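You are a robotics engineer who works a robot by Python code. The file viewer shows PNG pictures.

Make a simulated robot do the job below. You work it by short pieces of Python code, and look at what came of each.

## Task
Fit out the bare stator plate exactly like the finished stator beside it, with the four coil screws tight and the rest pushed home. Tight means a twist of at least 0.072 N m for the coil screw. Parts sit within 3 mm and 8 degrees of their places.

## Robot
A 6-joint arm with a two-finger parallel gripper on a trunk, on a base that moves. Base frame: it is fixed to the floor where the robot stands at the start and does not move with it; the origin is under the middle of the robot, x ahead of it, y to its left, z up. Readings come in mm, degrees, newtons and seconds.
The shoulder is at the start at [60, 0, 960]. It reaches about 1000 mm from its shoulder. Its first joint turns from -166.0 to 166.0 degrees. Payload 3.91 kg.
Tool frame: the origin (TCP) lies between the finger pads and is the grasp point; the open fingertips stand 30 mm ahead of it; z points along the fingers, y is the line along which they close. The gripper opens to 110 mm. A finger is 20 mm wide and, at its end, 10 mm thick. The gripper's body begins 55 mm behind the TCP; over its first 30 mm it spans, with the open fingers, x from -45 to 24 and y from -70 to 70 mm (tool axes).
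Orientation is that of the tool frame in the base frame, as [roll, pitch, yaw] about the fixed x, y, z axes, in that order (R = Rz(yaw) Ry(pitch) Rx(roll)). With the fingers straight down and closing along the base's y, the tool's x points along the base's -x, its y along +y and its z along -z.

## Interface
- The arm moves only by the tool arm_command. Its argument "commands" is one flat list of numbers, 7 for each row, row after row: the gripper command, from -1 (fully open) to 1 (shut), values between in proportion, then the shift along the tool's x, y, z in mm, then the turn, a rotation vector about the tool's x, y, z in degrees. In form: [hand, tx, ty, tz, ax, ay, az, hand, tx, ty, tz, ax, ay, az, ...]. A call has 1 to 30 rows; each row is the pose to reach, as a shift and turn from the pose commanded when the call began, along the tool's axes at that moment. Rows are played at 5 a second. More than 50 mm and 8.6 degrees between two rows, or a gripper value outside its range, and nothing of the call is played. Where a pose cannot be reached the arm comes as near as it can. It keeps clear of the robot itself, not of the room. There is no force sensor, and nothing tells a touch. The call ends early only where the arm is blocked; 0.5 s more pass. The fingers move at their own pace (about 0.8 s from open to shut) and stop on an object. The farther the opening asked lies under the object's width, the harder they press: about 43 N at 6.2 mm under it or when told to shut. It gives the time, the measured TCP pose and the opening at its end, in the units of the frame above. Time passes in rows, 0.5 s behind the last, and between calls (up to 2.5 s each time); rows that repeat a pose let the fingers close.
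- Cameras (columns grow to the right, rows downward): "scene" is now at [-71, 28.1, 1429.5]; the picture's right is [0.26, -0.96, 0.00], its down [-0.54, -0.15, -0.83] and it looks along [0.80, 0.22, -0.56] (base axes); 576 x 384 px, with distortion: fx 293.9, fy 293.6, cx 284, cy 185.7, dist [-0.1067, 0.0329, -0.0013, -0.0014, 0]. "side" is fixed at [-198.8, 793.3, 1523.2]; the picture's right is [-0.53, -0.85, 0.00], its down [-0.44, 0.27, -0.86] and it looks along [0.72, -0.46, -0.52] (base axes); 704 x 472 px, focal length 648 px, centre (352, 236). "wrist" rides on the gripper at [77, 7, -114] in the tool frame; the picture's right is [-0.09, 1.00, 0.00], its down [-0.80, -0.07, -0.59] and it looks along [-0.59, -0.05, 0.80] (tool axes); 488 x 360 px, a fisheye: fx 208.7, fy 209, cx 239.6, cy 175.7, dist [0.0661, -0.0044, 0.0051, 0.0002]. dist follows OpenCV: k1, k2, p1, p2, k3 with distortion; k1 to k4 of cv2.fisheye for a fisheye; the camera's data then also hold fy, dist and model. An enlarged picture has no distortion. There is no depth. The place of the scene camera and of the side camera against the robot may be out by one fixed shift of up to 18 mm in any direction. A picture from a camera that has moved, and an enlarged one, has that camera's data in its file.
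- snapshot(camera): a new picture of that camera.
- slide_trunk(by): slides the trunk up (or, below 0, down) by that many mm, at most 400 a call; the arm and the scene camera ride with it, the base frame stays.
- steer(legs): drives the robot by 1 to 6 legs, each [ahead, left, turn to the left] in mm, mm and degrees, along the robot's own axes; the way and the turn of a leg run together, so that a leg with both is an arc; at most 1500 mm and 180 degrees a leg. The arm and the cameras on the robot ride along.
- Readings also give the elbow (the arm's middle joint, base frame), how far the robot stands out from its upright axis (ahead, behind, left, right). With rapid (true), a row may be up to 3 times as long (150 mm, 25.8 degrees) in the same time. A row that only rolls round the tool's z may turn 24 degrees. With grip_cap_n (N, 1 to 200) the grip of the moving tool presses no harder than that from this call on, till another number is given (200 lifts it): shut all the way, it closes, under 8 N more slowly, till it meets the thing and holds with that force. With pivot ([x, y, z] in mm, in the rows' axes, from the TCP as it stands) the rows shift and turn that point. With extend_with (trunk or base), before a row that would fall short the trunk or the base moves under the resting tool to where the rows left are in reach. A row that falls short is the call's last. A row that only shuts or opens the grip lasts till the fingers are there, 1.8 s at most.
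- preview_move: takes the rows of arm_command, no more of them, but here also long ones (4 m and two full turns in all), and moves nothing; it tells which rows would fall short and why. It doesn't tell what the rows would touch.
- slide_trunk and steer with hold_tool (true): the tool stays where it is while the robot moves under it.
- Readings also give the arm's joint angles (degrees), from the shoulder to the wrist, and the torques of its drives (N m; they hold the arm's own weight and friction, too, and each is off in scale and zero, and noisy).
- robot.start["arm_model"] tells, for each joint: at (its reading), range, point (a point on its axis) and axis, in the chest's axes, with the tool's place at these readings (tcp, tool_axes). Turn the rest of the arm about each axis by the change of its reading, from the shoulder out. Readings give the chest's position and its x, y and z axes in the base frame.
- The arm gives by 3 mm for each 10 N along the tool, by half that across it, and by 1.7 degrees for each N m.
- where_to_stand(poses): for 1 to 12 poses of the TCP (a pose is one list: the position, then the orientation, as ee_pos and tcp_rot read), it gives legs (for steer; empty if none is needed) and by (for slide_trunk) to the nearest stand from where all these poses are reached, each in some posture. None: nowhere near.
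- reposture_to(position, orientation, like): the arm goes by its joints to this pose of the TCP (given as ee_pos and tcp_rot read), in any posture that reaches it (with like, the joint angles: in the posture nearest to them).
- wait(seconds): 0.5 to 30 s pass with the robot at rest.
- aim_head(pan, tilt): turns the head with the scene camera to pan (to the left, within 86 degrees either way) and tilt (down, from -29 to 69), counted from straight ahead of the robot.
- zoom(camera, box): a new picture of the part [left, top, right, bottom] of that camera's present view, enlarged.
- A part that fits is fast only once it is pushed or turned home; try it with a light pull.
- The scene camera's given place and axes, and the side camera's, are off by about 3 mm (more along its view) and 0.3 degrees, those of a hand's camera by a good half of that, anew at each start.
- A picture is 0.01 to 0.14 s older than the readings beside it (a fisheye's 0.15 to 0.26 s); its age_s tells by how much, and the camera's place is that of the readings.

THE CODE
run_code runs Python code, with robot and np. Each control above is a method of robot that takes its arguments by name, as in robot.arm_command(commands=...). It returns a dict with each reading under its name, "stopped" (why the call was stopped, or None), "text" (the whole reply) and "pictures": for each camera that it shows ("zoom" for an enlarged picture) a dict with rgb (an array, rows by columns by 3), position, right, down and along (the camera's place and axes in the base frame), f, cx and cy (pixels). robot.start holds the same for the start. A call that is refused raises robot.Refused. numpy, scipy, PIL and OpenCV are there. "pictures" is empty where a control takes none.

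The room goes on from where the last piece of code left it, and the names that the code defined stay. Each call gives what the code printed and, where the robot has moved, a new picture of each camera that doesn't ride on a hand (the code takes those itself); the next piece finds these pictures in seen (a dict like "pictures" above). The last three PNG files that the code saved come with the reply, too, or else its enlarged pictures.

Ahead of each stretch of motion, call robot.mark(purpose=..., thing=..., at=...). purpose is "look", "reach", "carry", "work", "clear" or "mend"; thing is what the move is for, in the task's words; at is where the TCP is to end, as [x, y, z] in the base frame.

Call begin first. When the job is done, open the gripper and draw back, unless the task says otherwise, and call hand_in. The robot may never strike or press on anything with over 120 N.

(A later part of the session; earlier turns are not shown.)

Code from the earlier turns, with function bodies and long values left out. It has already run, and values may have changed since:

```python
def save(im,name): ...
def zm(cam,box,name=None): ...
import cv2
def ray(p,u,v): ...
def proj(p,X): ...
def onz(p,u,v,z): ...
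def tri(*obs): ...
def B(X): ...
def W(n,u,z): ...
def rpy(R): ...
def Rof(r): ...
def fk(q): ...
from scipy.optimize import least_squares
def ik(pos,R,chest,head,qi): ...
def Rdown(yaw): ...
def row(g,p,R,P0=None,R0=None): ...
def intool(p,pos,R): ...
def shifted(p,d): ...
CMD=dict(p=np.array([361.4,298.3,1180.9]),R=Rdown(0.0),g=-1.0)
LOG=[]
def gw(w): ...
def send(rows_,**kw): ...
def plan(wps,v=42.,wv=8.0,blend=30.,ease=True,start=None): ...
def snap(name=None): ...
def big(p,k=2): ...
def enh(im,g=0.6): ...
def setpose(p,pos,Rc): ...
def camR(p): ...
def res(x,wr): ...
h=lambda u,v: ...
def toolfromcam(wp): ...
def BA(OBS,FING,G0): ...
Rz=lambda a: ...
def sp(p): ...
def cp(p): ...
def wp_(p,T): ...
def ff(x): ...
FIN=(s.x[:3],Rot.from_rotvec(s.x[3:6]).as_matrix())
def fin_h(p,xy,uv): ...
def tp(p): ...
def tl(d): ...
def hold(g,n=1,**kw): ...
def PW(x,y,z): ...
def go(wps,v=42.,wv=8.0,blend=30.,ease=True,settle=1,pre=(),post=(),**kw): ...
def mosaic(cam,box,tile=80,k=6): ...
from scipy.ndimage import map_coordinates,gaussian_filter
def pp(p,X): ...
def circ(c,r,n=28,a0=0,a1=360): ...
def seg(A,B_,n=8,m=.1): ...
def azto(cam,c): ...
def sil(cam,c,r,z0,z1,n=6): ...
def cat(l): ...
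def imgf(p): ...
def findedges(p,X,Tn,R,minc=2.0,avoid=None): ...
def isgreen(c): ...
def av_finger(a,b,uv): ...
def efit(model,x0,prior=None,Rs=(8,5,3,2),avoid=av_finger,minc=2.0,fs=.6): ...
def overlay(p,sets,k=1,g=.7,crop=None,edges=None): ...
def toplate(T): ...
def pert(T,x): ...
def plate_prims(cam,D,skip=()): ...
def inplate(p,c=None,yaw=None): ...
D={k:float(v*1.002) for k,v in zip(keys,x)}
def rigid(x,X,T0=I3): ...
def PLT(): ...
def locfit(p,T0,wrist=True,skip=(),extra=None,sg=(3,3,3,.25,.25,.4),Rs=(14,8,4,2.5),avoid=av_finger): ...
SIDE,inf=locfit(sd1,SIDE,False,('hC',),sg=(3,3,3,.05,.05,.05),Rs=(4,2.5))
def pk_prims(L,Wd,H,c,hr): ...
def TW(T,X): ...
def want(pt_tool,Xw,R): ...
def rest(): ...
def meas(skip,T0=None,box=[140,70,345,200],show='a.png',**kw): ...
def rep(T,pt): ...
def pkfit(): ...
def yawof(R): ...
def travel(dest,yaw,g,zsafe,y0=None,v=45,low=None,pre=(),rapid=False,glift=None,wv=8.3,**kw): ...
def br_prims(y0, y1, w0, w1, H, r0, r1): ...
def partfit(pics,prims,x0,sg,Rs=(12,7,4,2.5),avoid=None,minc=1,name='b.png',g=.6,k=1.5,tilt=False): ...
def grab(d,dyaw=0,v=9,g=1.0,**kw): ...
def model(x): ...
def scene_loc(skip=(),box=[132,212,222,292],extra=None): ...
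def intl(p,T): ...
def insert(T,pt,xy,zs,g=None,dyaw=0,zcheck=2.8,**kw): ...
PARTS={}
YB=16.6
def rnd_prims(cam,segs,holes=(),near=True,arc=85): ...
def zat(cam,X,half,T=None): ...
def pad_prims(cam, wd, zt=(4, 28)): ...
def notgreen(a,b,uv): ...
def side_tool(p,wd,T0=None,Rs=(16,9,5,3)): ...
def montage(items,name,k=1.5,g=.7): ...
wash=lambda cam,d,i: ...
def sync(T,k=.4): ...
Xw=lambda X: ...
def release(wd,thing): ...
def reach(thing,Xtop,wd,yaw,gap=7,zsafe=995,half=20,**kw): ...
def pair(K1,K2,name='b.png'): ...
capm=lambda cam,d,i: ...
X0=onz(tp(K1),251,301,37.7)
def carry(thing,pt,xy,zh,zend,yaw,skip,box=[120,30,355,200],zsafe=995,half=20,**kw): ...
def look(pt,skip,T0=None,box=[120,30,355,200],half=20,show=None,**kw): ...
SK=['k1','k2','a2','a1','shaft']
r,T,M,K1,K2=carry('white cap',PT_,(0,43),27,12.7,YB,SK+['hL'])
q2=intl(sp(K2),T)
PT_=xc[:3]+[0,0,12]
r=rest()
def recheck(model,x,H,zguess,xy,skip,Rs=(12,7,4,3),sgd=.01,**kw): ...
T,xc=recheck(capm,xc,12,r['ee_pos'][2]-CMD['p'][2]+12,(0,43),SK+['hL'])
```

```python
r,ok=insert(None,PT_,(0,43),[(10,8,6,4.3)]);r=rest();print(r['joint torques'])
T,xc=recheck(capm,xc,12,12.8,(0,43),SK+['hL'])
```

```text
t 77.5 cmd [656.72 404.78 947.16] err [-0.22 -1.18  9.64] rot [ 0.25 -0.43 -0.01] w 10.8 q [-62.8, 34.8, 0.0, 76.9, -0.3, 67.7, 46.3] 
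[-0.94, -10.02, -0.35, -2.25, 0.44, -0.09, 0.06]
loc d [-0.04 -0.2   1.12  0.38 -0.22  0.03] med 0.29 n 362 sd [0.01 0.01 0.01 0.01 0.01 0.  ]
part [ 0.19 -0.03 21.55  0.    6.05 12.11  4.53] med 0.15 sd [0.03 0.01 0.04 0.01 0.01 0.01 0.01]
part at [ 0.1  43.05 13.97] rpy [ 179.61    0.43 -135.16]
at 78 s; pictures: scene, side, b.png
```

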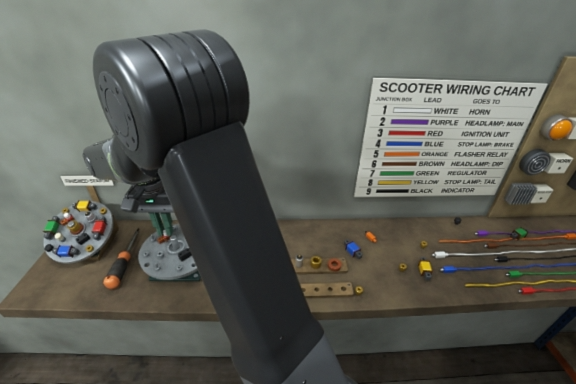

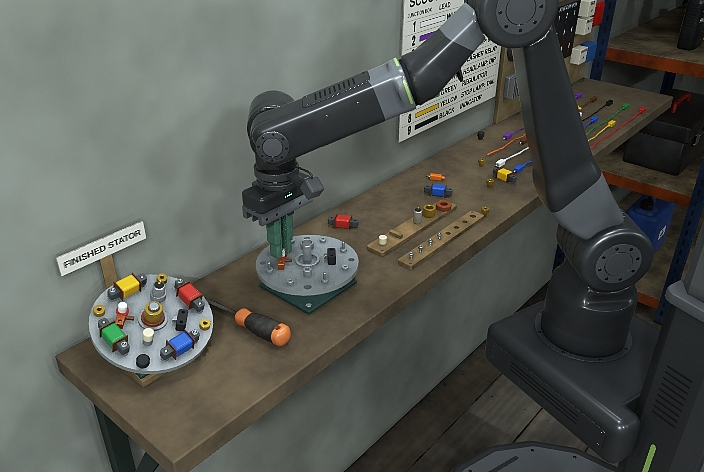

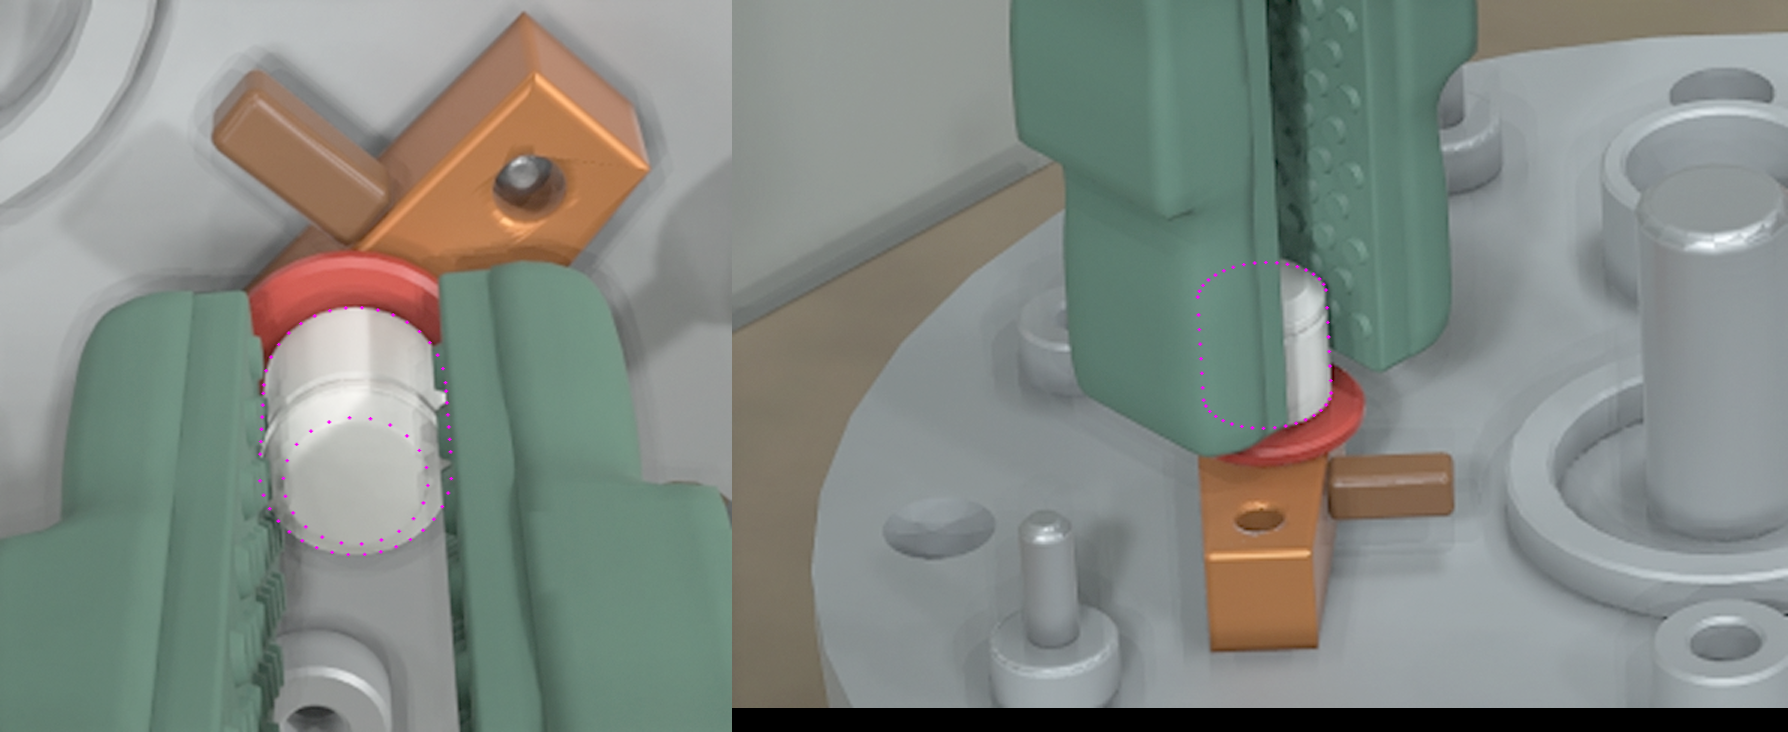

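```python
FS=mosaic('side',[80,262,222,382],tile=78,k=6);FS=setpose(FS,*SIDE);imgf(FS)
print(FS['rgb'].shape)
def infin(p,F): return intl(p,F)
pr=plate_prims(infin(FS,FIN)['position'],D)
az=azto(infin(FS,FIN)['position'],(0,0))
Xf,Tf=cat([pr['rim'],circ((0,0,0),D['ro'],14,az-75,az+75),circ((D['fx'],0,0),D['fr'],8,az-70,az+70),sil(infin(FS,FIN)['position'],(D['fx'],0),D['fr'],1,8,4),sil(infin(FS,FIN)['position'],(D['cx'],0),D['co'],1,10,4),circ((D['cx'],0,0),D['co'],10,az-70,az+70)])
x,inf=efit(lambda x:[(infin(FS,pert(FIN,x)),Xf,Tf)],np.zeros(6),lambda x:x*np.array([.1,.1,.1,.3,.3,.3]),Rs=(9,5,3,2.5),avoid=lambda a,b,uv:(np.ptp(a,axis=1)>45)|(np.ptp(b,axis=1)>45));print(x,inf['med'],inf['sd']*.3)
FIN2=pert(FIN,x);qf=infin(FS,FIN2)
sets=[(Xf,(255,0,0)),(circ((0,43,26),4.5,16)[0],(255,0,255)),(circ((0,43,13),9,24)[0],(0,255,255))]
save(overlay(qf,sets,k=1.7),'a.png')
```

```text
(721, 853, 3)
[-1.24  0.42 -0.43  0.15 -0.13  0.06] 0.12726317390611913 [0.11 0.02 0.09 0.02 0.02 0.03]
at 78 s; pictures: a.png
```

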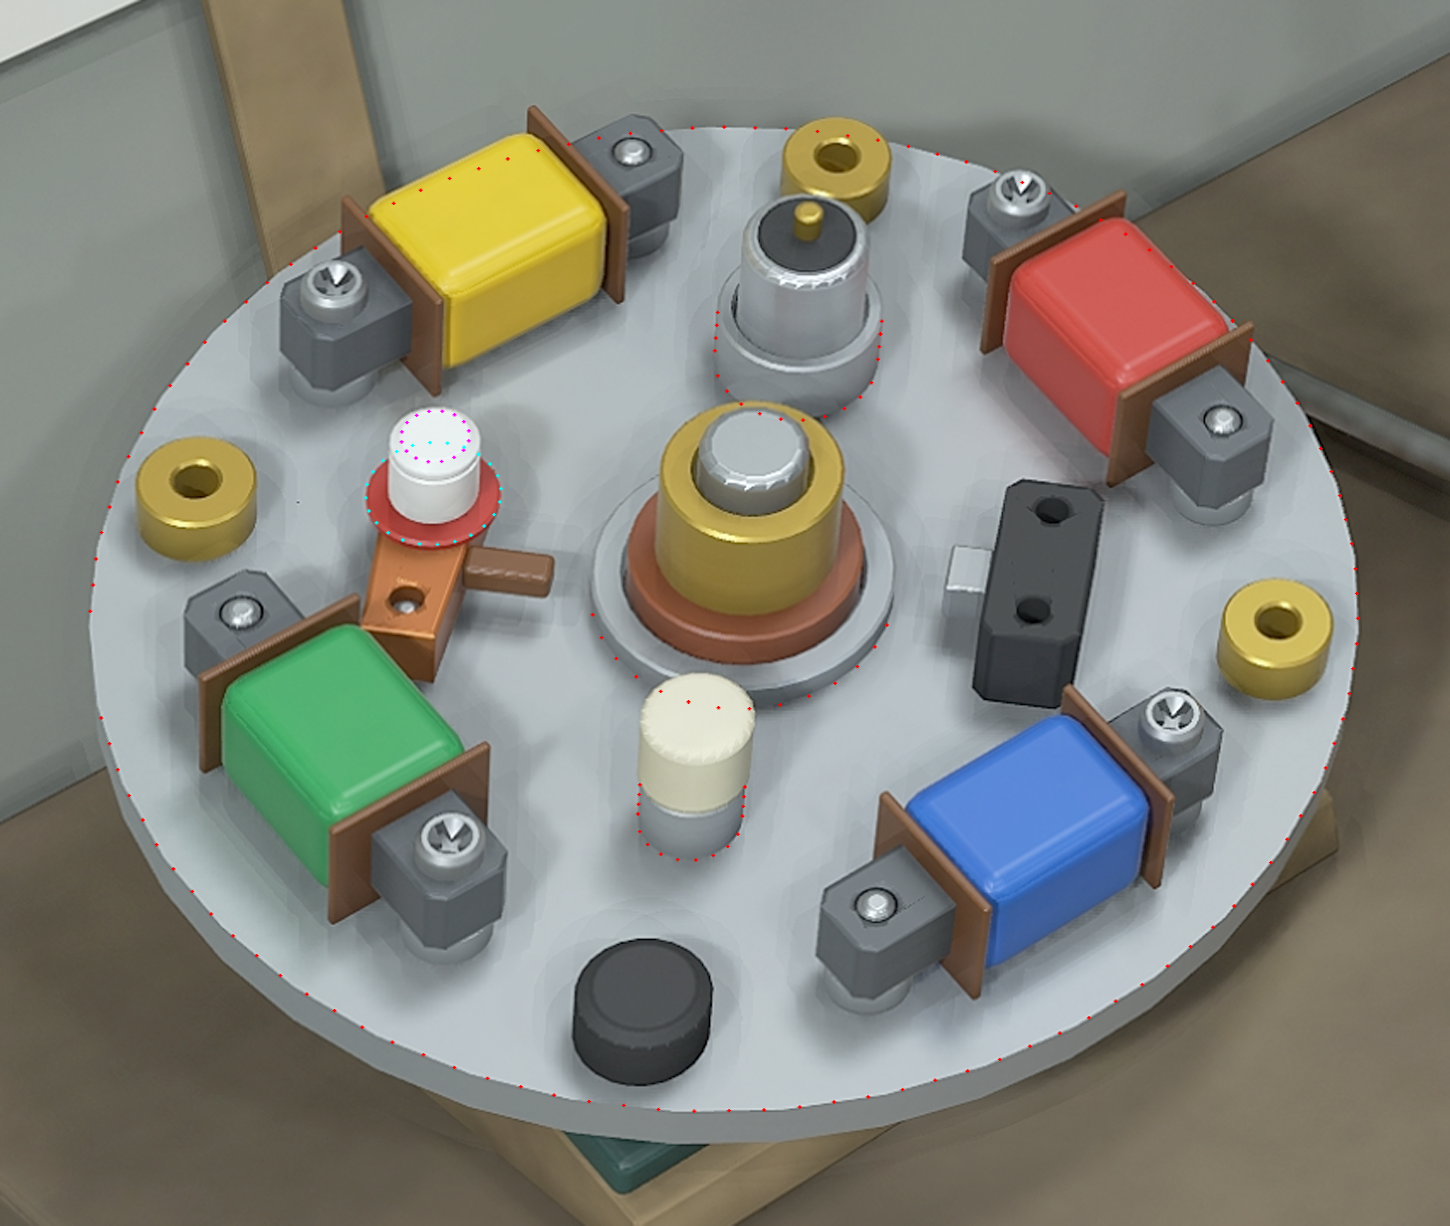

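```python
def fh(xy,uv):
    s=least_squares(lambda z:pp(qf,[xy[0],xy[1],z[0]])-np.array(uv)/1.7,[10.]);return round(s.x[0],2),s.fun.round(1)
A_,B_=D['ba'],D['bb']
for k,xy,uv in [('bushL',(0,75),(197,481)),('bushC',(75,0),(838,155)),('bushF',(0,-75),(1277,621)),('grom',(-75,0),(645,986)),('felt',(-40,0),(698,716)),('cond',(43,0),(807,235)),('sleeve',(0,0),(752,473)),('shaft',(0,0),(754,445)),
  ('sY',(B_,A_),(333,281)),('sG',(-A_,B_),(450,833)),('sB',(-B_,-A_),(1171,712)),('sR',(A_,-B_),(1021,190)),('pY',(A_,B_),(632,151)),('pG',(-B_,A_),(240,611)),('pB',(-A_,-B_),(876,903)),('pR',(B_,-A_),(1223,419)),('pk',(9,-41),(1052,511)),('pk',(-9,-41),(1033,610)),('br',(-17,43),(406,599)),('earB',(-A_,-B_),(876,907))]: print(k,fh(xy,uv))
def finround(xy,model,x0,sg):
    def m(x):
        X,Tn=model(qf['position']-[xy[0],xy[1],x[0]],x[1:],1);return [(qf,X+[xy[0],xy[1],x[0]],Tn)]
    x0=np.array(x0,float);x,inf=efit(m,x0,lambda x:(x-x0)/np.array(sg)*.3,Rs=(5,3,2),avoid=None);return x,round(inf['med'],2)
print('cap',finround((0,43),capm,[26,6,12,4.5],[2,.05,.05,.05]))
print('washer',finround((0,43),lambda cam,d,i:rnd_prims(cam,[(9,-.4,-d[0],'b')]),[13,1.3],[2,.01]))
print('seal',finround((0,0),lambda cam,d,i:rnd_prims(cam,[(d[0],0,-3,'n')]),[8.5,15.6],[2,1]))
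# coil flange corners (blue): top corners in coil frame
for uv in [(880,793),(985,905),(1066,687),(1170,795)]:
    o,d=ray(qf,uv[0]/1.7,uv[1]/1.7)
    for z in (21,22,23,24): X=o+d*(z-o[2])/d[2];print(z,(Rz(-225)@X)[:2],end='  ')
    print()
for uv in [(976,997),(1159,886)]:
    o,d=ray(qf,uv[0]/1.7,uv[1]/1.7)
    for z in (0,1,2): X=o+d*(z-o[2])/d[2];print(z,(Rz(-225)@X)[:2],end='  ')
    print()
```

```text
bushL (np.float64(8.65), array([-0.3,  0. ]))
bushC (np.float64(9.17), array([-0., -0.]))
bushF (np.float64(9.01), array([0.7, 0.1]))
grom (np.float64(11.02), array([-0.5, -0. ]))
felt (np.float64(24.39), array([-0.1, -0. ]))
cond (np.float64(28.49), array([0.2, 0. ]))
sleeve (np.float64(27.28), array([0.3, 0. ]))
shaft (np.float64(33.68), array([0.5, 0. ]))
sY (np.float64(22.01), array([1., 0.]))
sG (np.float64(22.83), array([0.1, 0. ]))
sB (np.float64(22.39), array([1.3, 0.2]))
sR (np.float64(21.96), array([-0., -0.]))
pY (np.float64(18.2), array([0.4, 0. ]))
pG (np.float64(18.33), array([ 0.8, -0. ]))
pB (np.float64(18.54), array([0.1, 0. ]))
pR (np.float64(18.34), array([0.3, 0. ]))
pk (np.float64(15.95), array([0.3, 0. ]))
pk (np.float64(16.21), array([0.3, 0. ]))
br (np.float64(10.82), array([0.5, 0. ]))
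earB (np.float64(17.59), array([-0.1, -0. ]))
cap (array([25.94,  6.01, 12.03,  4.5 ]), np.float64(0.08))
washer (array([13.88,  1.3 ]), np.float64(0.15))
seal (array([ 9.57, 16.1 ]), np.float64(0.06))
21 [ 50.97 -14.75]  22 [ 51.5 -15.2]  23 [ 52.03 -15.66]  24 [ 52.56 -16.12]  
21 [ 74.01 -14.32]  22 [ 74.51 -14.77]  23 [ 75.02 -15.23]  24 [ 75.52 -15.69]  
21 [51.24 15.94]  22 [51.77 15.44]  23 [52.3  14.95]  24 [52.83 14.45]  
21 [74.17 16.4 ]  22 [74.67 15.91]  23 [75.17 15.41]  24 [75.67 14.92]  
0 [ 74.94 -14.62]  1 [ 75.43 -15.06]  2 [ 75.92 -15.51]  
0 [75.05 16.23]  1 [75.54 15.74]  2 [76.02 15.26]
at 78 s; pictures: none, as the robot has not moved
```

```python
def pull(pt,xy,zseat,cap=1.,up=4.):
    R=CMD['R'];z0=toplate((TW((CMD['p'],R),pt),R))[0][2]
    r=send([(1.,want(pt,PW(*xy,z),R),R) for z in ((z0+zseat)/2,zseat-1.2,zseat-.9,zseat-.6,zseat-.3,zseat+up/2,zseat+up)],grip_cap_n=cap)
    return rest()
r=pull(PT_,(0,43),14.0);print(r['joint torques'],r['gripper_width'])
T,M,K1,K2=look(PT_,SK+['hL'])
Xt=T[1].T@(PW(0,43,26)-T[0]);print(Xt)
x=partfit([tp(K1),intl(sp(K2),T)],capm,[*Xt,0,6.05,12.1,4.5],[2,2,3,.01,.01,.01,.01],avoid=av_finger);rep(T,x[:3]);
```

```text
t 79.7 cmd [656.72 404.78 960.86] err [-0.32 -0.58 -0.36] rot [-0.08 -0.01 -0.01] w 11.9 q [-62.8, 34.4, 0.0, 76.6, 0.0, 68.9, 46.1] 
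[-0.31, -19.04, -0.26, -8.08, -0.97, 0.19, 0.04] 11.7
loc d [-0.83 -0.4   0.34  0.08  0.11  0.05] med 0.28 n 381 sd [0.01 0.01 0.02 0.01 0.01 0.  ]
[-0.68  0.1  25.86]
part [-0.79  0.01 25.93  0.    6.04 12.1   4.5 ] med 0.18 sd [0.02 0.01 0.02 0.01 0.   0.01 0.01]
part at [ 0.14 43.01 25.93] rpy [ 179.81    0.03 -135.13]
at 80 s; pictures: scene, side, b.png
```

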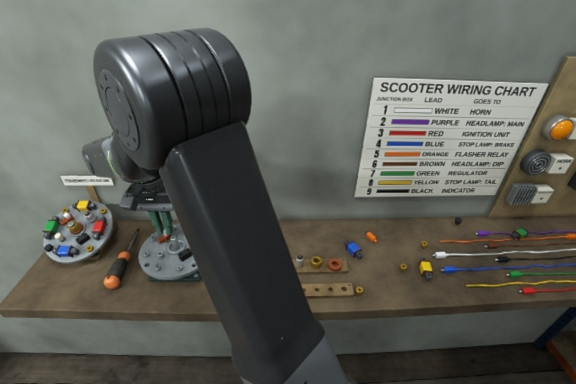

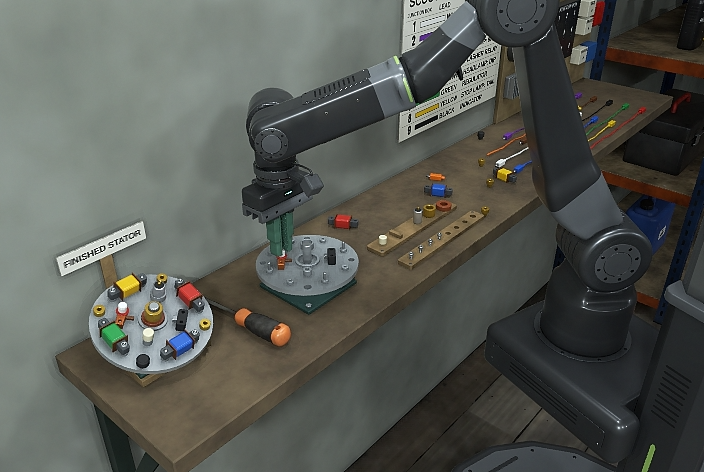

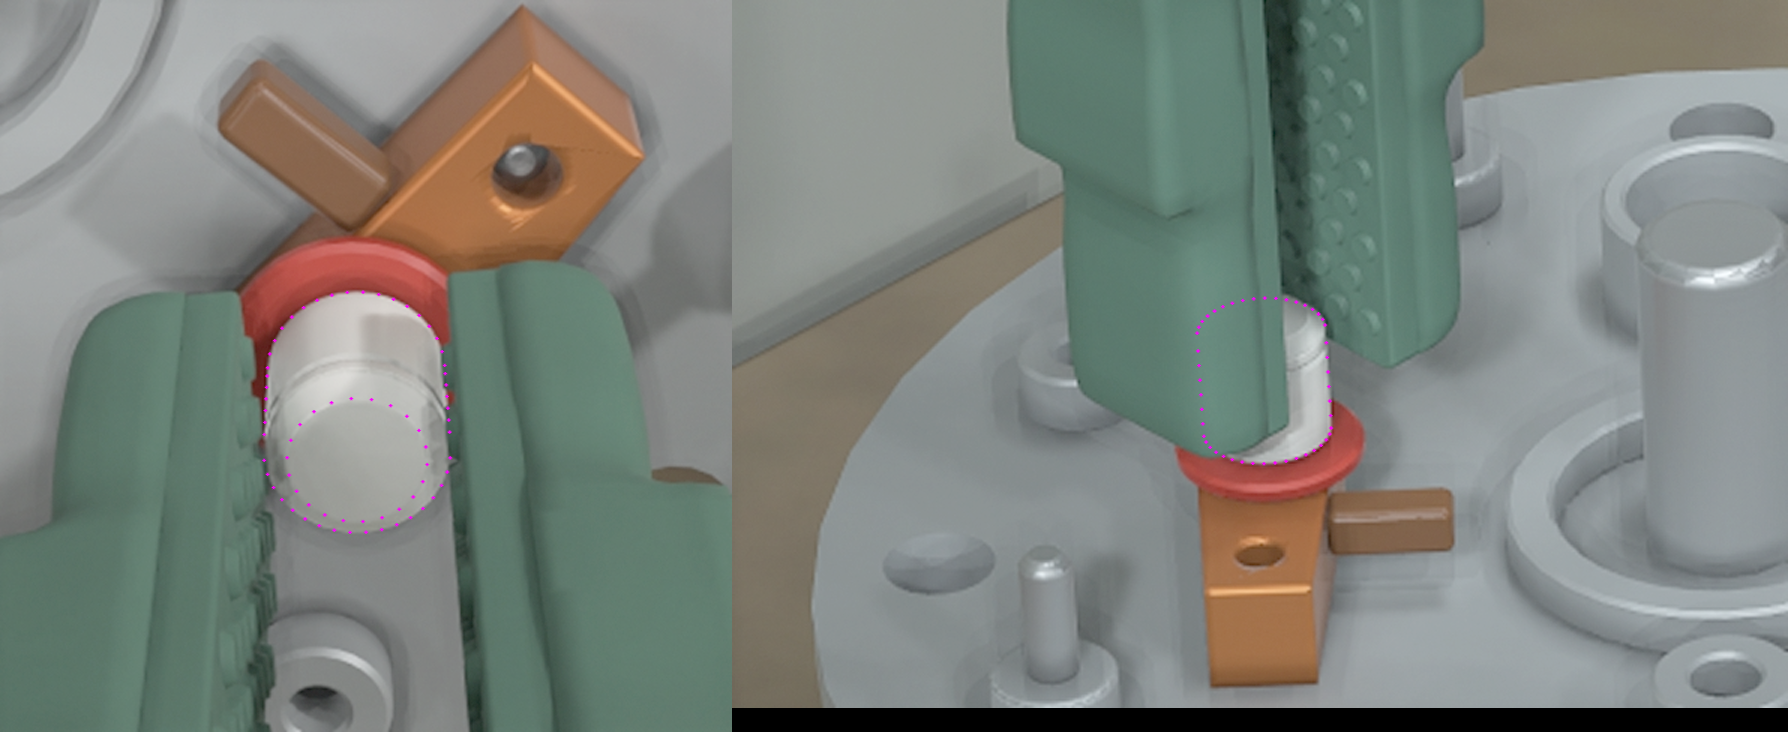

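```python
sync(T)
release(20,'white cap')
r,K1,K2=reach('cream felt plug',PARTS['felt'],24,YB)
Th,Xp=side_tool(K2,r['gripper_width']);q2=intl(sp(K2),Th)
feltm=lambda cam,d,i:rnd_prims(cam,[(d[0],-.8,-d[1]+.5,'fsb')])
def guess(K1,colfn,z,H):
    im=K1['rgb'].astype(float);m=colfn(im).astype(np.uint8);m=cv2.morphologyEx(m,cv2.MORPH_OPEN,np.ones((3,3),np.uint8))
    n,lab,stt,cen=cv2.connectedComponentsWithStats(m);sc=[stt[i,4]/(1+(np.hypot(cen[i,0]-240,cen[i,1]-270)/90)**2) for i in range(1,n)];i=1+int(np.argmax(sc))
    x,y,w_,h_=stt[i,:4];X=onz(tp(K1),x+w_/2,y+h_/2,z+H/2);return np.array([X[0],X[1],z])
X0=guess(K1,lambda im:im[...,2]>95,37,13);print(X0)
xf=partfit([tp(K1),q2],feltm,[*X0,0,7.2,13.4],[2,2,2,.01,1,1],avoid=av_finger,Rs=(14,9,5,3))
```

```text
t 81.1 cmd [655.89 404.37 961.2 ] err [-0.49 -0.97  2.5 ] rot [-0.12 -0.06 -0.03] w 19.6 q [-62.8, 34.3, 0.0, 76.5, 0.0, 69.1, 46.1] 
t 83.5 cmd [669.66 187.83 919.61] err [ 0.94 -2.33  2.89] rot [-0.29 -0.09  0.2 ] w 23.7 q [-44.8, 21.4, 0.0, 104.6, -0.3, 54.1, 28.2] 
side tool d [ 0.49 -1.35  1.32] med 0.2 16
[ 3.64  3.66 37.  ]
part [ 0.89  2.9  36.87 -0.    7.48 13.1 ] med 0.25 sd [0.01 0.01 0.03 0.01 0.01 0.04]
at 84 s; pictures: scene, side, b.png
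```

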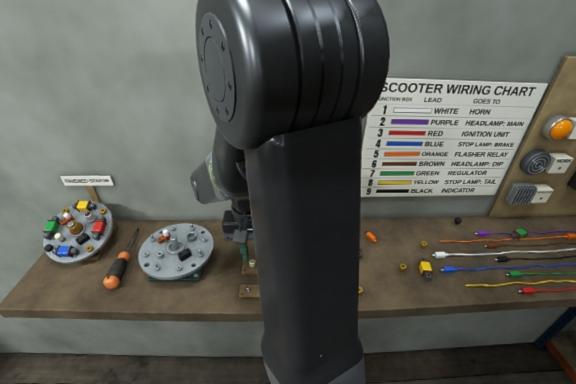

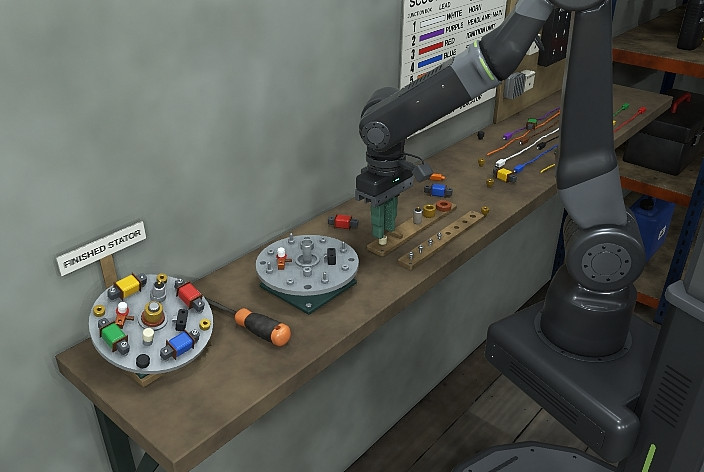

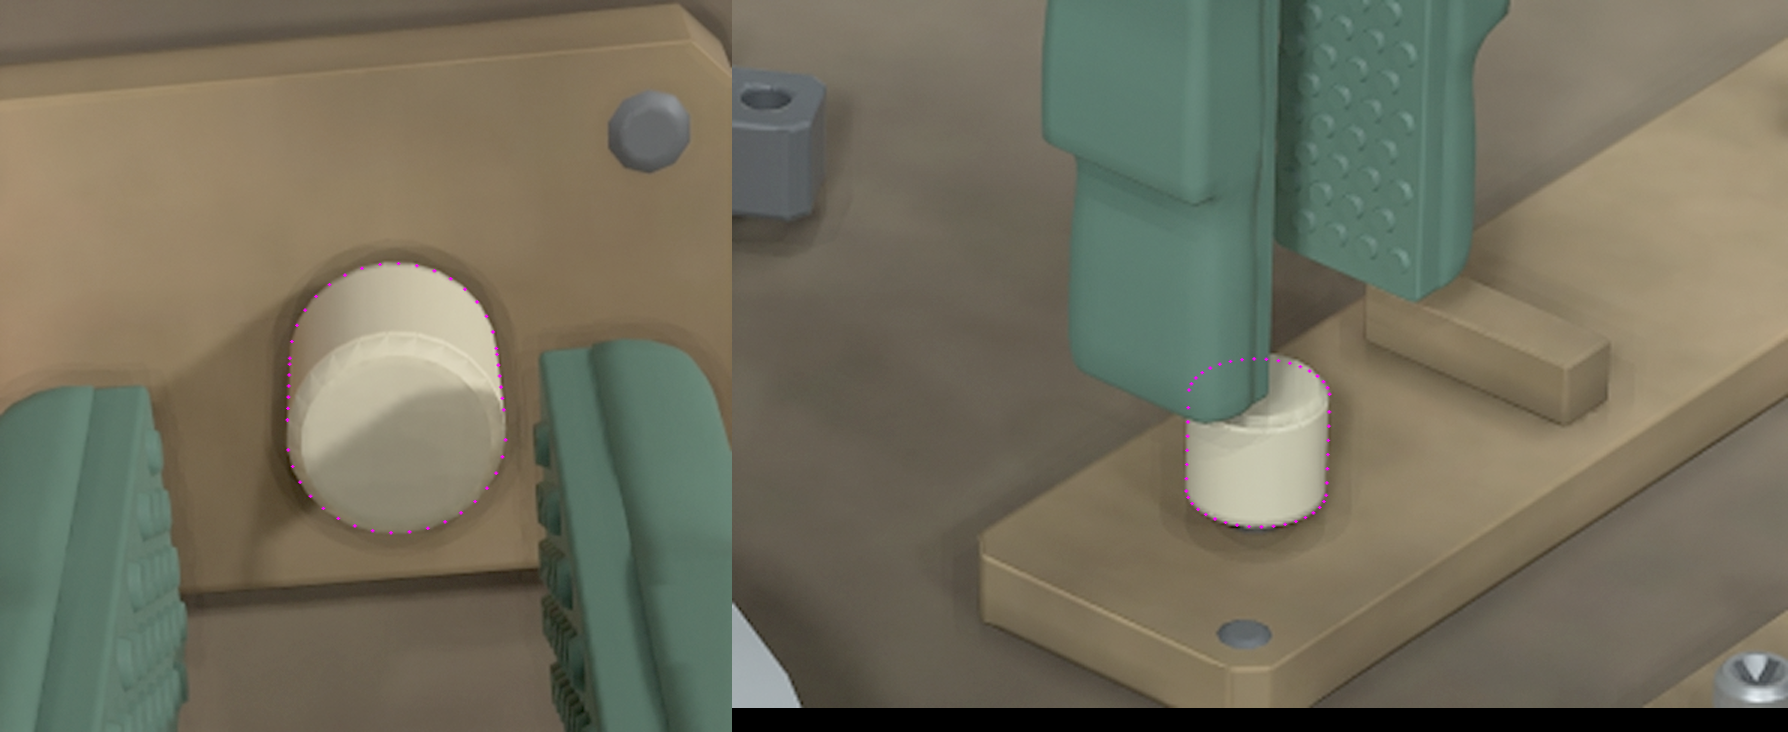

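```python
CMD['p']=CMD['p']+np.array([.5,-1.8,1.5])
r=grab([.9,2.9,15.3])
assert not r['stopped'] and 13<r['gripper_width']<16
PT_=np.array([0,0,34.6])
r,T,M,K1,K2=carry('cream felt plug',PT_,(-40,0),26,11,YB,SK+['felt'],box=[120,60,355,200])
q2=intl(sp(K2),T)
xf=partfit([tp(K1),q2],feltm,[0,0,21.5,0,7.48,13.1],[2,2,2,.01,.03,.05],avoid=av_finger,Rs=(14,8,4,3))
PT_=xf[:3]+[0,0,13.1];rep(T,PT_);save(enh(M['rgb']),'a.png')
```

```text
t 86.0 cmd [668.47 188.56 905.81] err [-0.87 -0.76 -0.71] rot [-0.03  0.1   0.2 ] w 13.4 q [-45.2, 23.1, 0.0, 105.5, 0.2, 51.4, 28.4] 
t 88.6 cmd [600.93 385.77 969.94] err [-1.63  1.43 -0.04] rot [-0.1  -0.03  0.1 ] w 13.4 q [-68.0, 28.7, 0.0, 83.9, 0.0, 67.3, 51.3] 
loc d [-0.06 -1.31  1.46  1.67  0.91  0.75] med 0.95 n 164 sd [0.04 0.04 0.04 0.03 0.03 0.01]
part [-2.17 -0.17 24.88  0.    7.65 13.24] med 0.79 sd [0.03 0.02 0.07 0.01 0.01 0.04]
part at [-38.85   0.94  24.09] rpy [ 178.13   -0.38 -134.44]
at 89 s; pictures: scene, side, b.png, a.png
```

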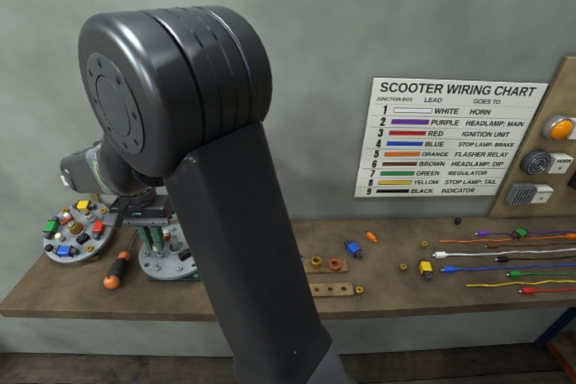

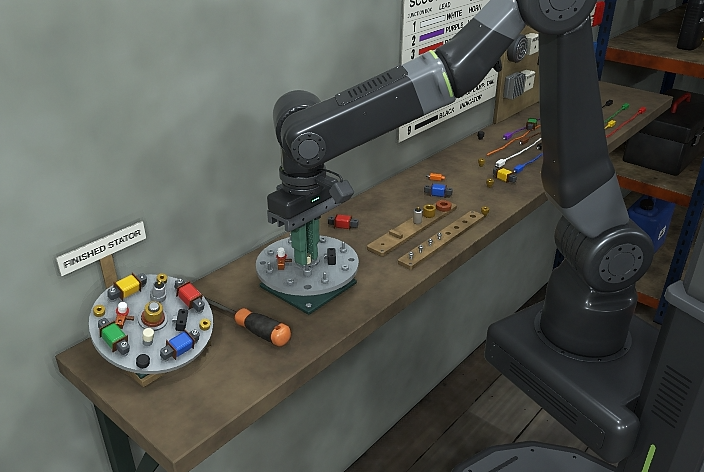

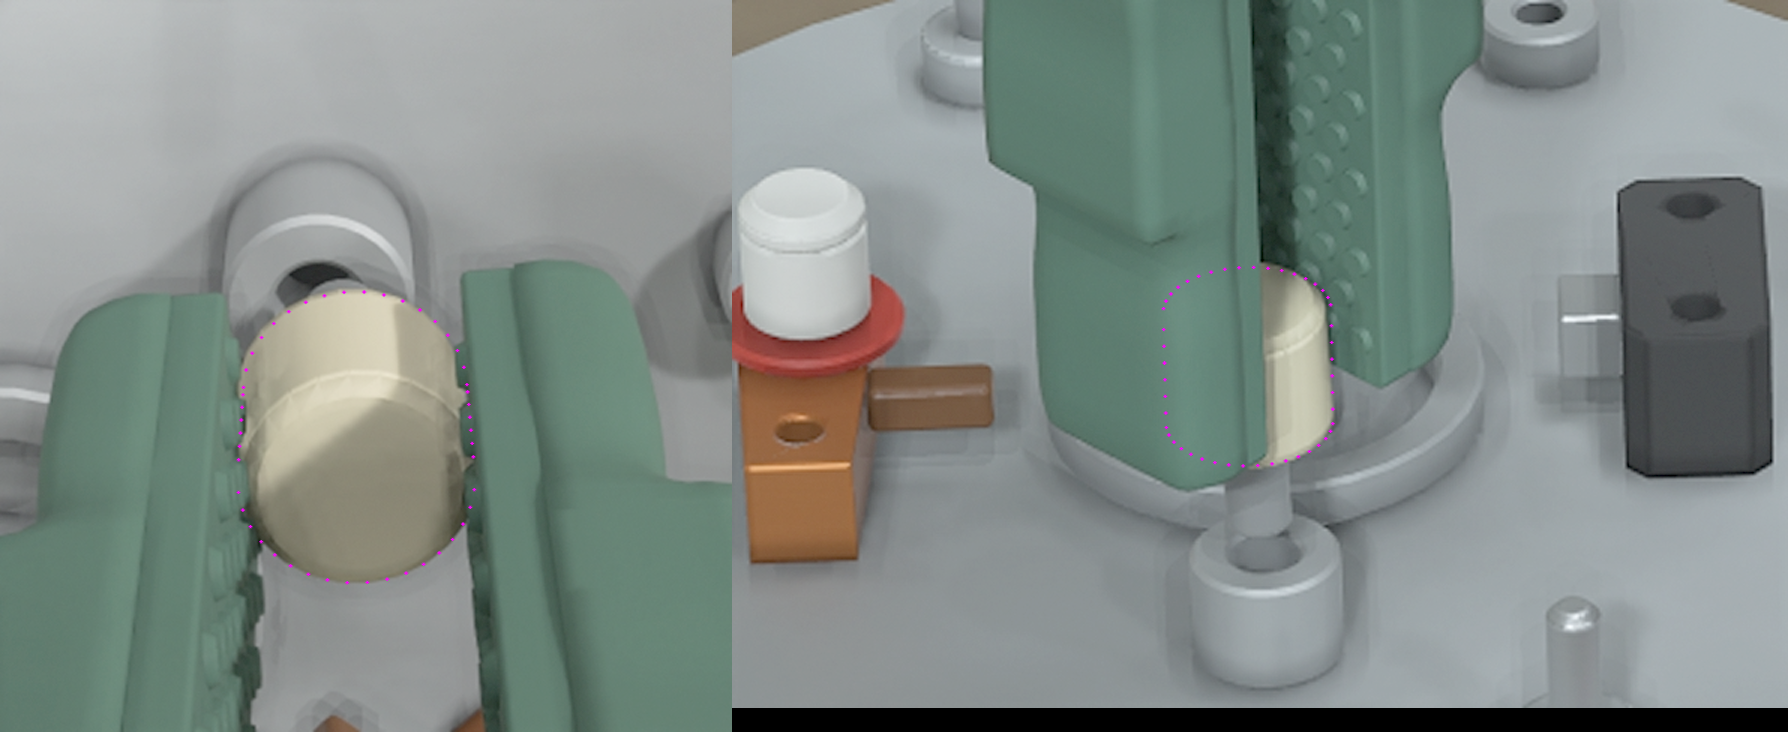

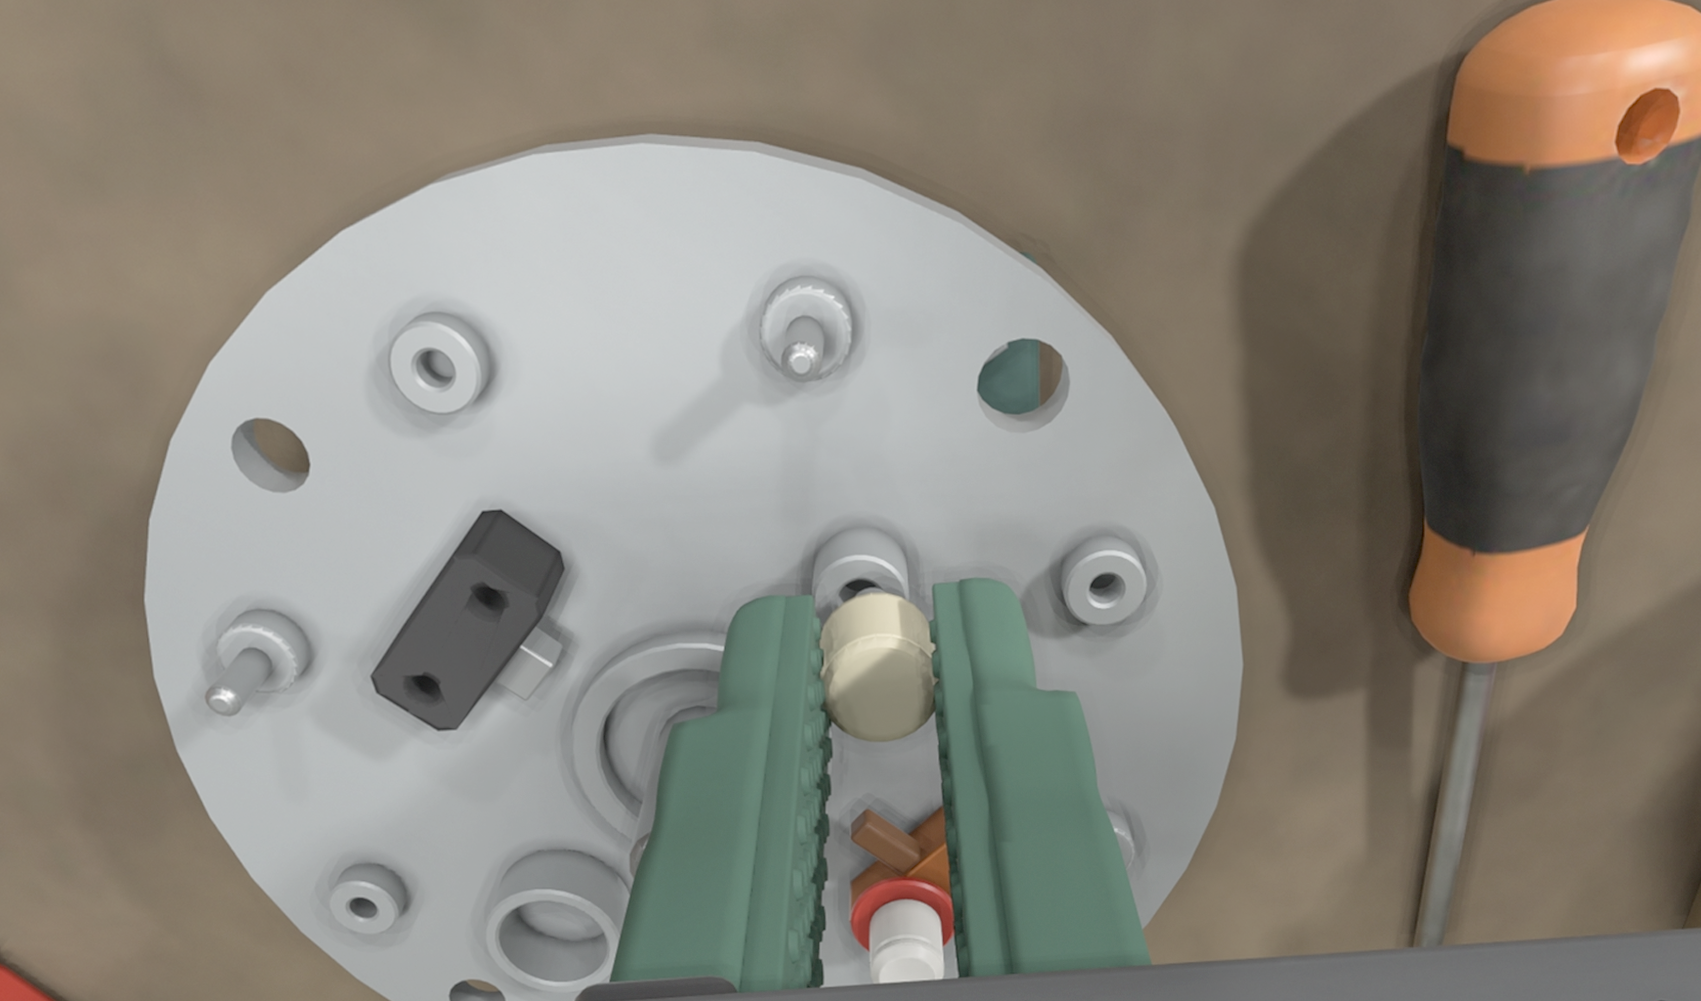

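```python
def locrobust(M,T0,skip,extra=None):
    imgf(M);cam=inplate(wp_(M,T0))['position'];pr=plate_prims(cam,D,skip)
    if extra: pr.update(extra(cam))
    X,Tn=cat(list(pr.values()));c,R=PLT();X=X@R.T+c;Tn=Tn@R.T
    im=imgf(M);gm=np.sqrt(sum(cv2.Sobel(im[...,k],cv2.CV_32F,a,1-a)**2 for k in range(3) for a in(0,1)));gm=gaussian_filter(np.minimum(gm,80),2.5)
    best=[]
    for dx in np.arange(-5,5.1,.7):
        for dy in np.arange(-5,5.1,.7):
            for dz in np.arange(-4,4.1,1.):
                uv=pp(wp_(M,(T0[0]+[dx,dy,dz],T0[1])),X);best.append((map_coordinates(gm,[uv[:,1]-.5,uv[:,0]-.5],order=0,mode='constant').sum(),dx,dy,dz))
    b=max(best);T1=(T0[0]+b[1:],T0[1])
    T,inf=locfit(M,T1,True,skip,extra,Rs=(8,5,3,2.5));print('  total d',T[0]-T0[0]);return T,inf
def meas(skip,T0=None,box=[140,70,345,200],show='a.png',extra=None):
    M=mosaic('wrist',box);T,inf=locrobust(M,T0 or (CMD['p'],CMD['R']),skip,extra)
    if show: save(overlay(inf['M'][0][0],[(inf['X'],(255,0,0))]),show)
    LOG[-1]['T']=T
    return T,M
T,inf=locrobust(M,(CMD['p'],CMD['R']),SK+['felt','hL','sY','pY','pG'])
q2=intl(sp(K2),T)
feltm2=lambda cam,d,i:cat([feltm(cam,d,i)]+([rnd_prims(cam,[(d[2],-d[1]-4,-d[1]-d[3],'sb')])] if i==1 else []))
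xf=partfit([tp(K1),q2],feltm2,[0,0,21.5,0,7.48,13.1,3,9.5],[2,2,2,.01,.03,.05,.3,1],avoid=av_finger,Rs=(14,8,4,3))
PT_=xf[:3]+[0,0,13.1];rep(T,PT_);
```

```text
loc d [-0.1  -0.01  0.75  0.19  0.05  0.06] med 0.19 n 265 sd [0.02 0.02 0.02 0.02 0.02 0.01]
  total d [-2.3   1.99  0.75]
part [-0.07 -0.22 21.24  0.    7.46 13.18  3.27 10.4 ] med 0.64 sd [0.03 0.01 0.07 0.01 0.01 0.04 0.03 0.06]
part at [-42.83   0.64  27.02] rpy [ 179.81    0.   -135.13]
at 89 s; pictures: b.png
```

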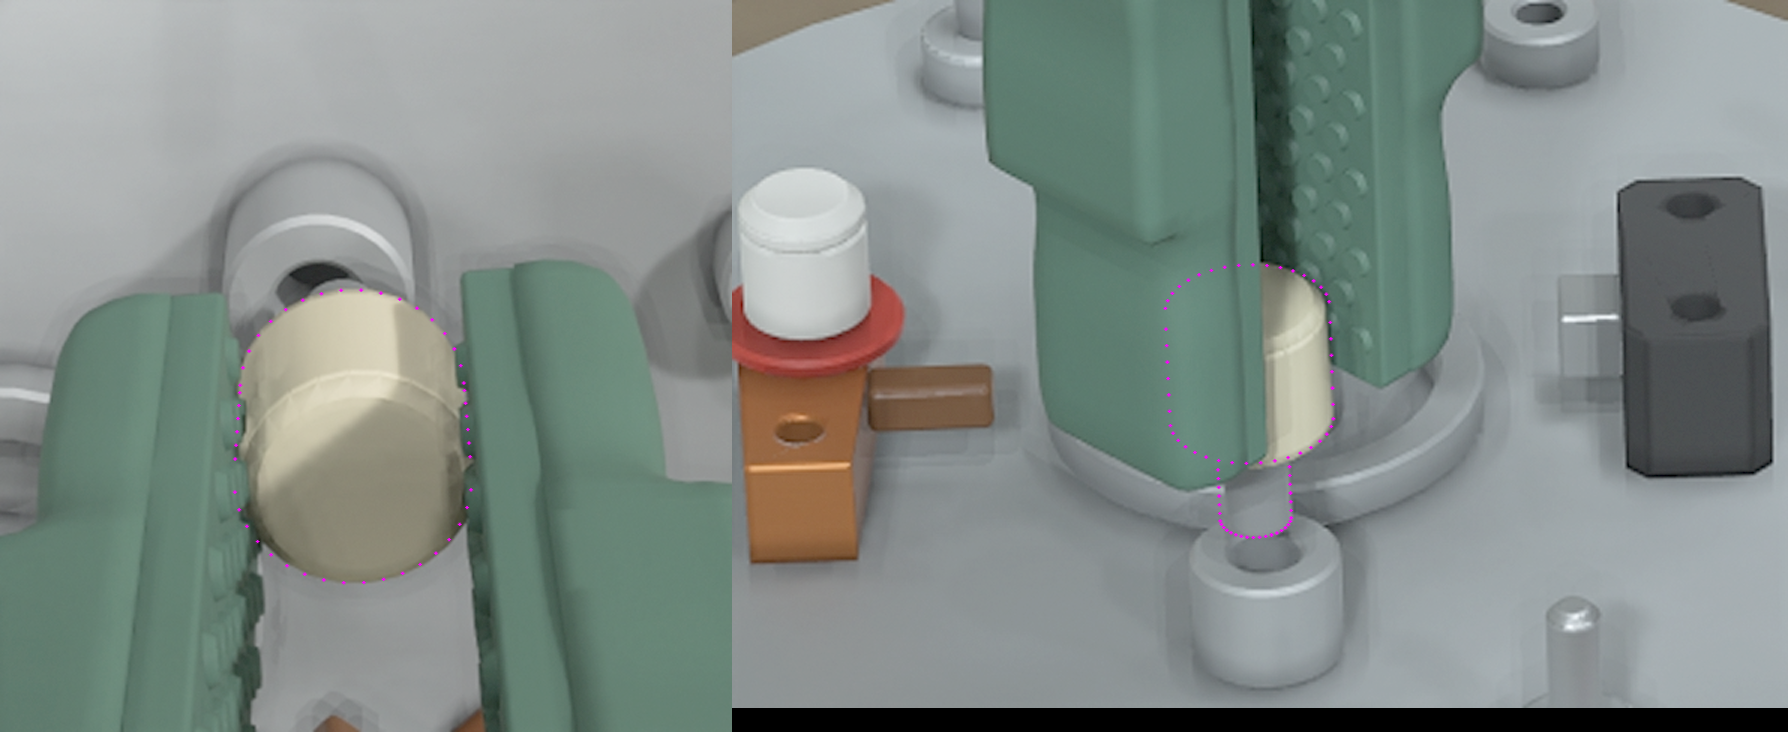

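```python
PT_[1]=-.08
robot.mark(purpose='work',thing='cream felt plug',at=list(want(PT_,PW(-40,0,11.2),CMD['R'])))
r,ok=insert(T,PT_,(-40,0),[(25.5,23,20.5,17.5),(14,11,8,5,3)]);r=rest();print(r['joint torques'],ok)
zg=toplate((TW((np.array(r['ee_pos']),CMD['R']),PT_),CMD['R']))[0][2]
T,xf=recheck(feltm,xf[:6],13.1,zg,(-40,0),SK+['felt','hL','sY','pY','pG'],box=[120,60,355,200])
```

```text
t 90.0 cmd [600.85 385.78 961.18] err [1.05 0.42 6.02] rot [ 0.05 -0.09 -0.02] w 13.4 q [-67.6, 29.1, 0.0, 84.2, -0.1, 66.6, 50.9] 
HANGS 6.024496018555624
[-0.55, -10.58, -0.34, -4.22, -0.09, -0.47, 0.08] False
loc d [-0.42 -0.36  0.1   0.21 -0.11  0.05] med 0.22 n 266 sd [0.02 0.02 0.02 0.02 0.02 0.01]
  total d [ 0.88  0.24 -0.9 ]
part [-0.43 -0.17 21.76 -0.    7.48 13.18] med 0.62 sd [0.03 0.02 0.04 0.01 0.01 0.01]
part at [-39.13   1.06  22.1 ] rpy [ 179.76    0.17 -135.12]
at 91 s; pictures: scene, side, b.png
```

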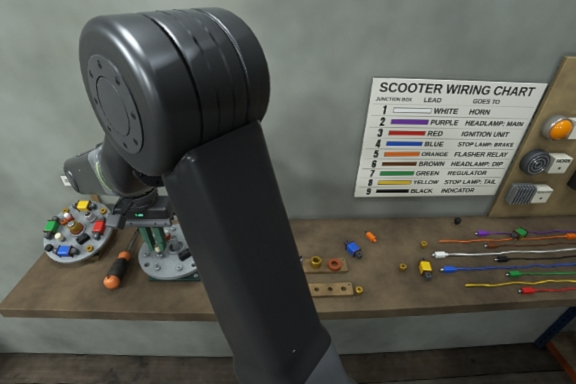

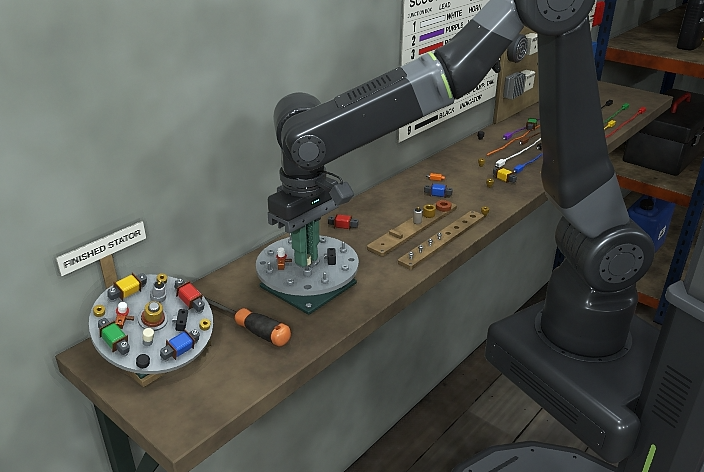

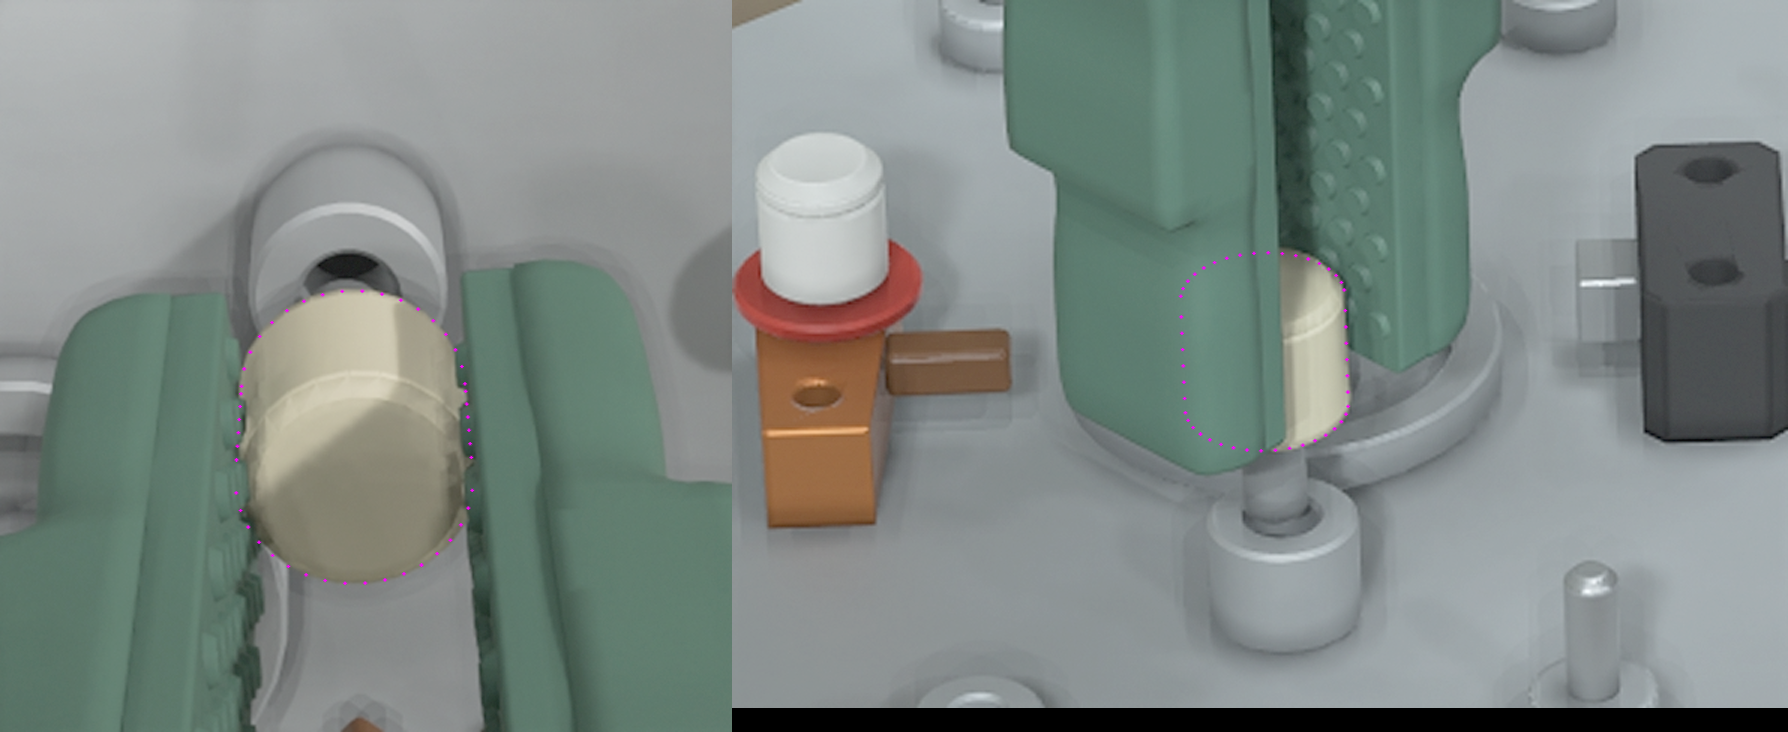

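```python
robot.mark(purpose='mend',thing='cream felt plug',at=list(want(PT_,PW(-40,0,11.2),CMD['R'])))
R_=CMD['R'];xy=(-40.75,-.82)
r=send([(1.,want(PT_,PW(*q),R_),R_) for q in [(-40,0,21.5),(*xy,21.5),(*xy,20.5),(*xy,18)]]);dz=r['ee_pos'][2]-CMD['p'][2]
if dz<2.8:
    robot.mark(purpose='work',thing='cream felt plug',at=list(want(PT_,PW(-40,0,11.2),CMD['R'])))
    r,ok=insert(None,PT_,xy,[(14,11,8,5,3)])
r=rest();print(r['joint torques'])
zg=toplate((TW((np.array(r['ee_pos']),CMD['R']),PT_),CMD['R']))[0][2]
T,xf=recheck(feltm,xf[:6],13.1,zg,(-40,0),SK+['felt','hL','sY','pY','pG'],box=[120,60,355,200])
```

```text
t 91.5 cmd [599.8  385.41 961.68] err [2.   0.79 5.52] rot [ 0.23 -0.35 -0.02] w 13.4 q [-67.7, 29.0, 0.0, 84.3, -0.2, 66.4, 51.0] 
[-0.05, -15.89, -0.24, -7.9, -0.79, -0.22, 0.04]
loc d [-1.   -0.16  1.27  0.27 -0.27  0.05] med 0.23 n 267 sd [0.02 0.02 0.02 0.02 0.02 0.01]
  total d [1.   0.44 5.27]
part [-0.19 -0.14 21.32 -0.    7.49 13.19] med 0.62 sd [0.07 0.02 0.12 0.01 0.01 0.01]
part at [-39.45   0.93  22.54] rpy [ 179.74    0.33 -135.11]
at 92 s; pictures: scene, side, b.png
```

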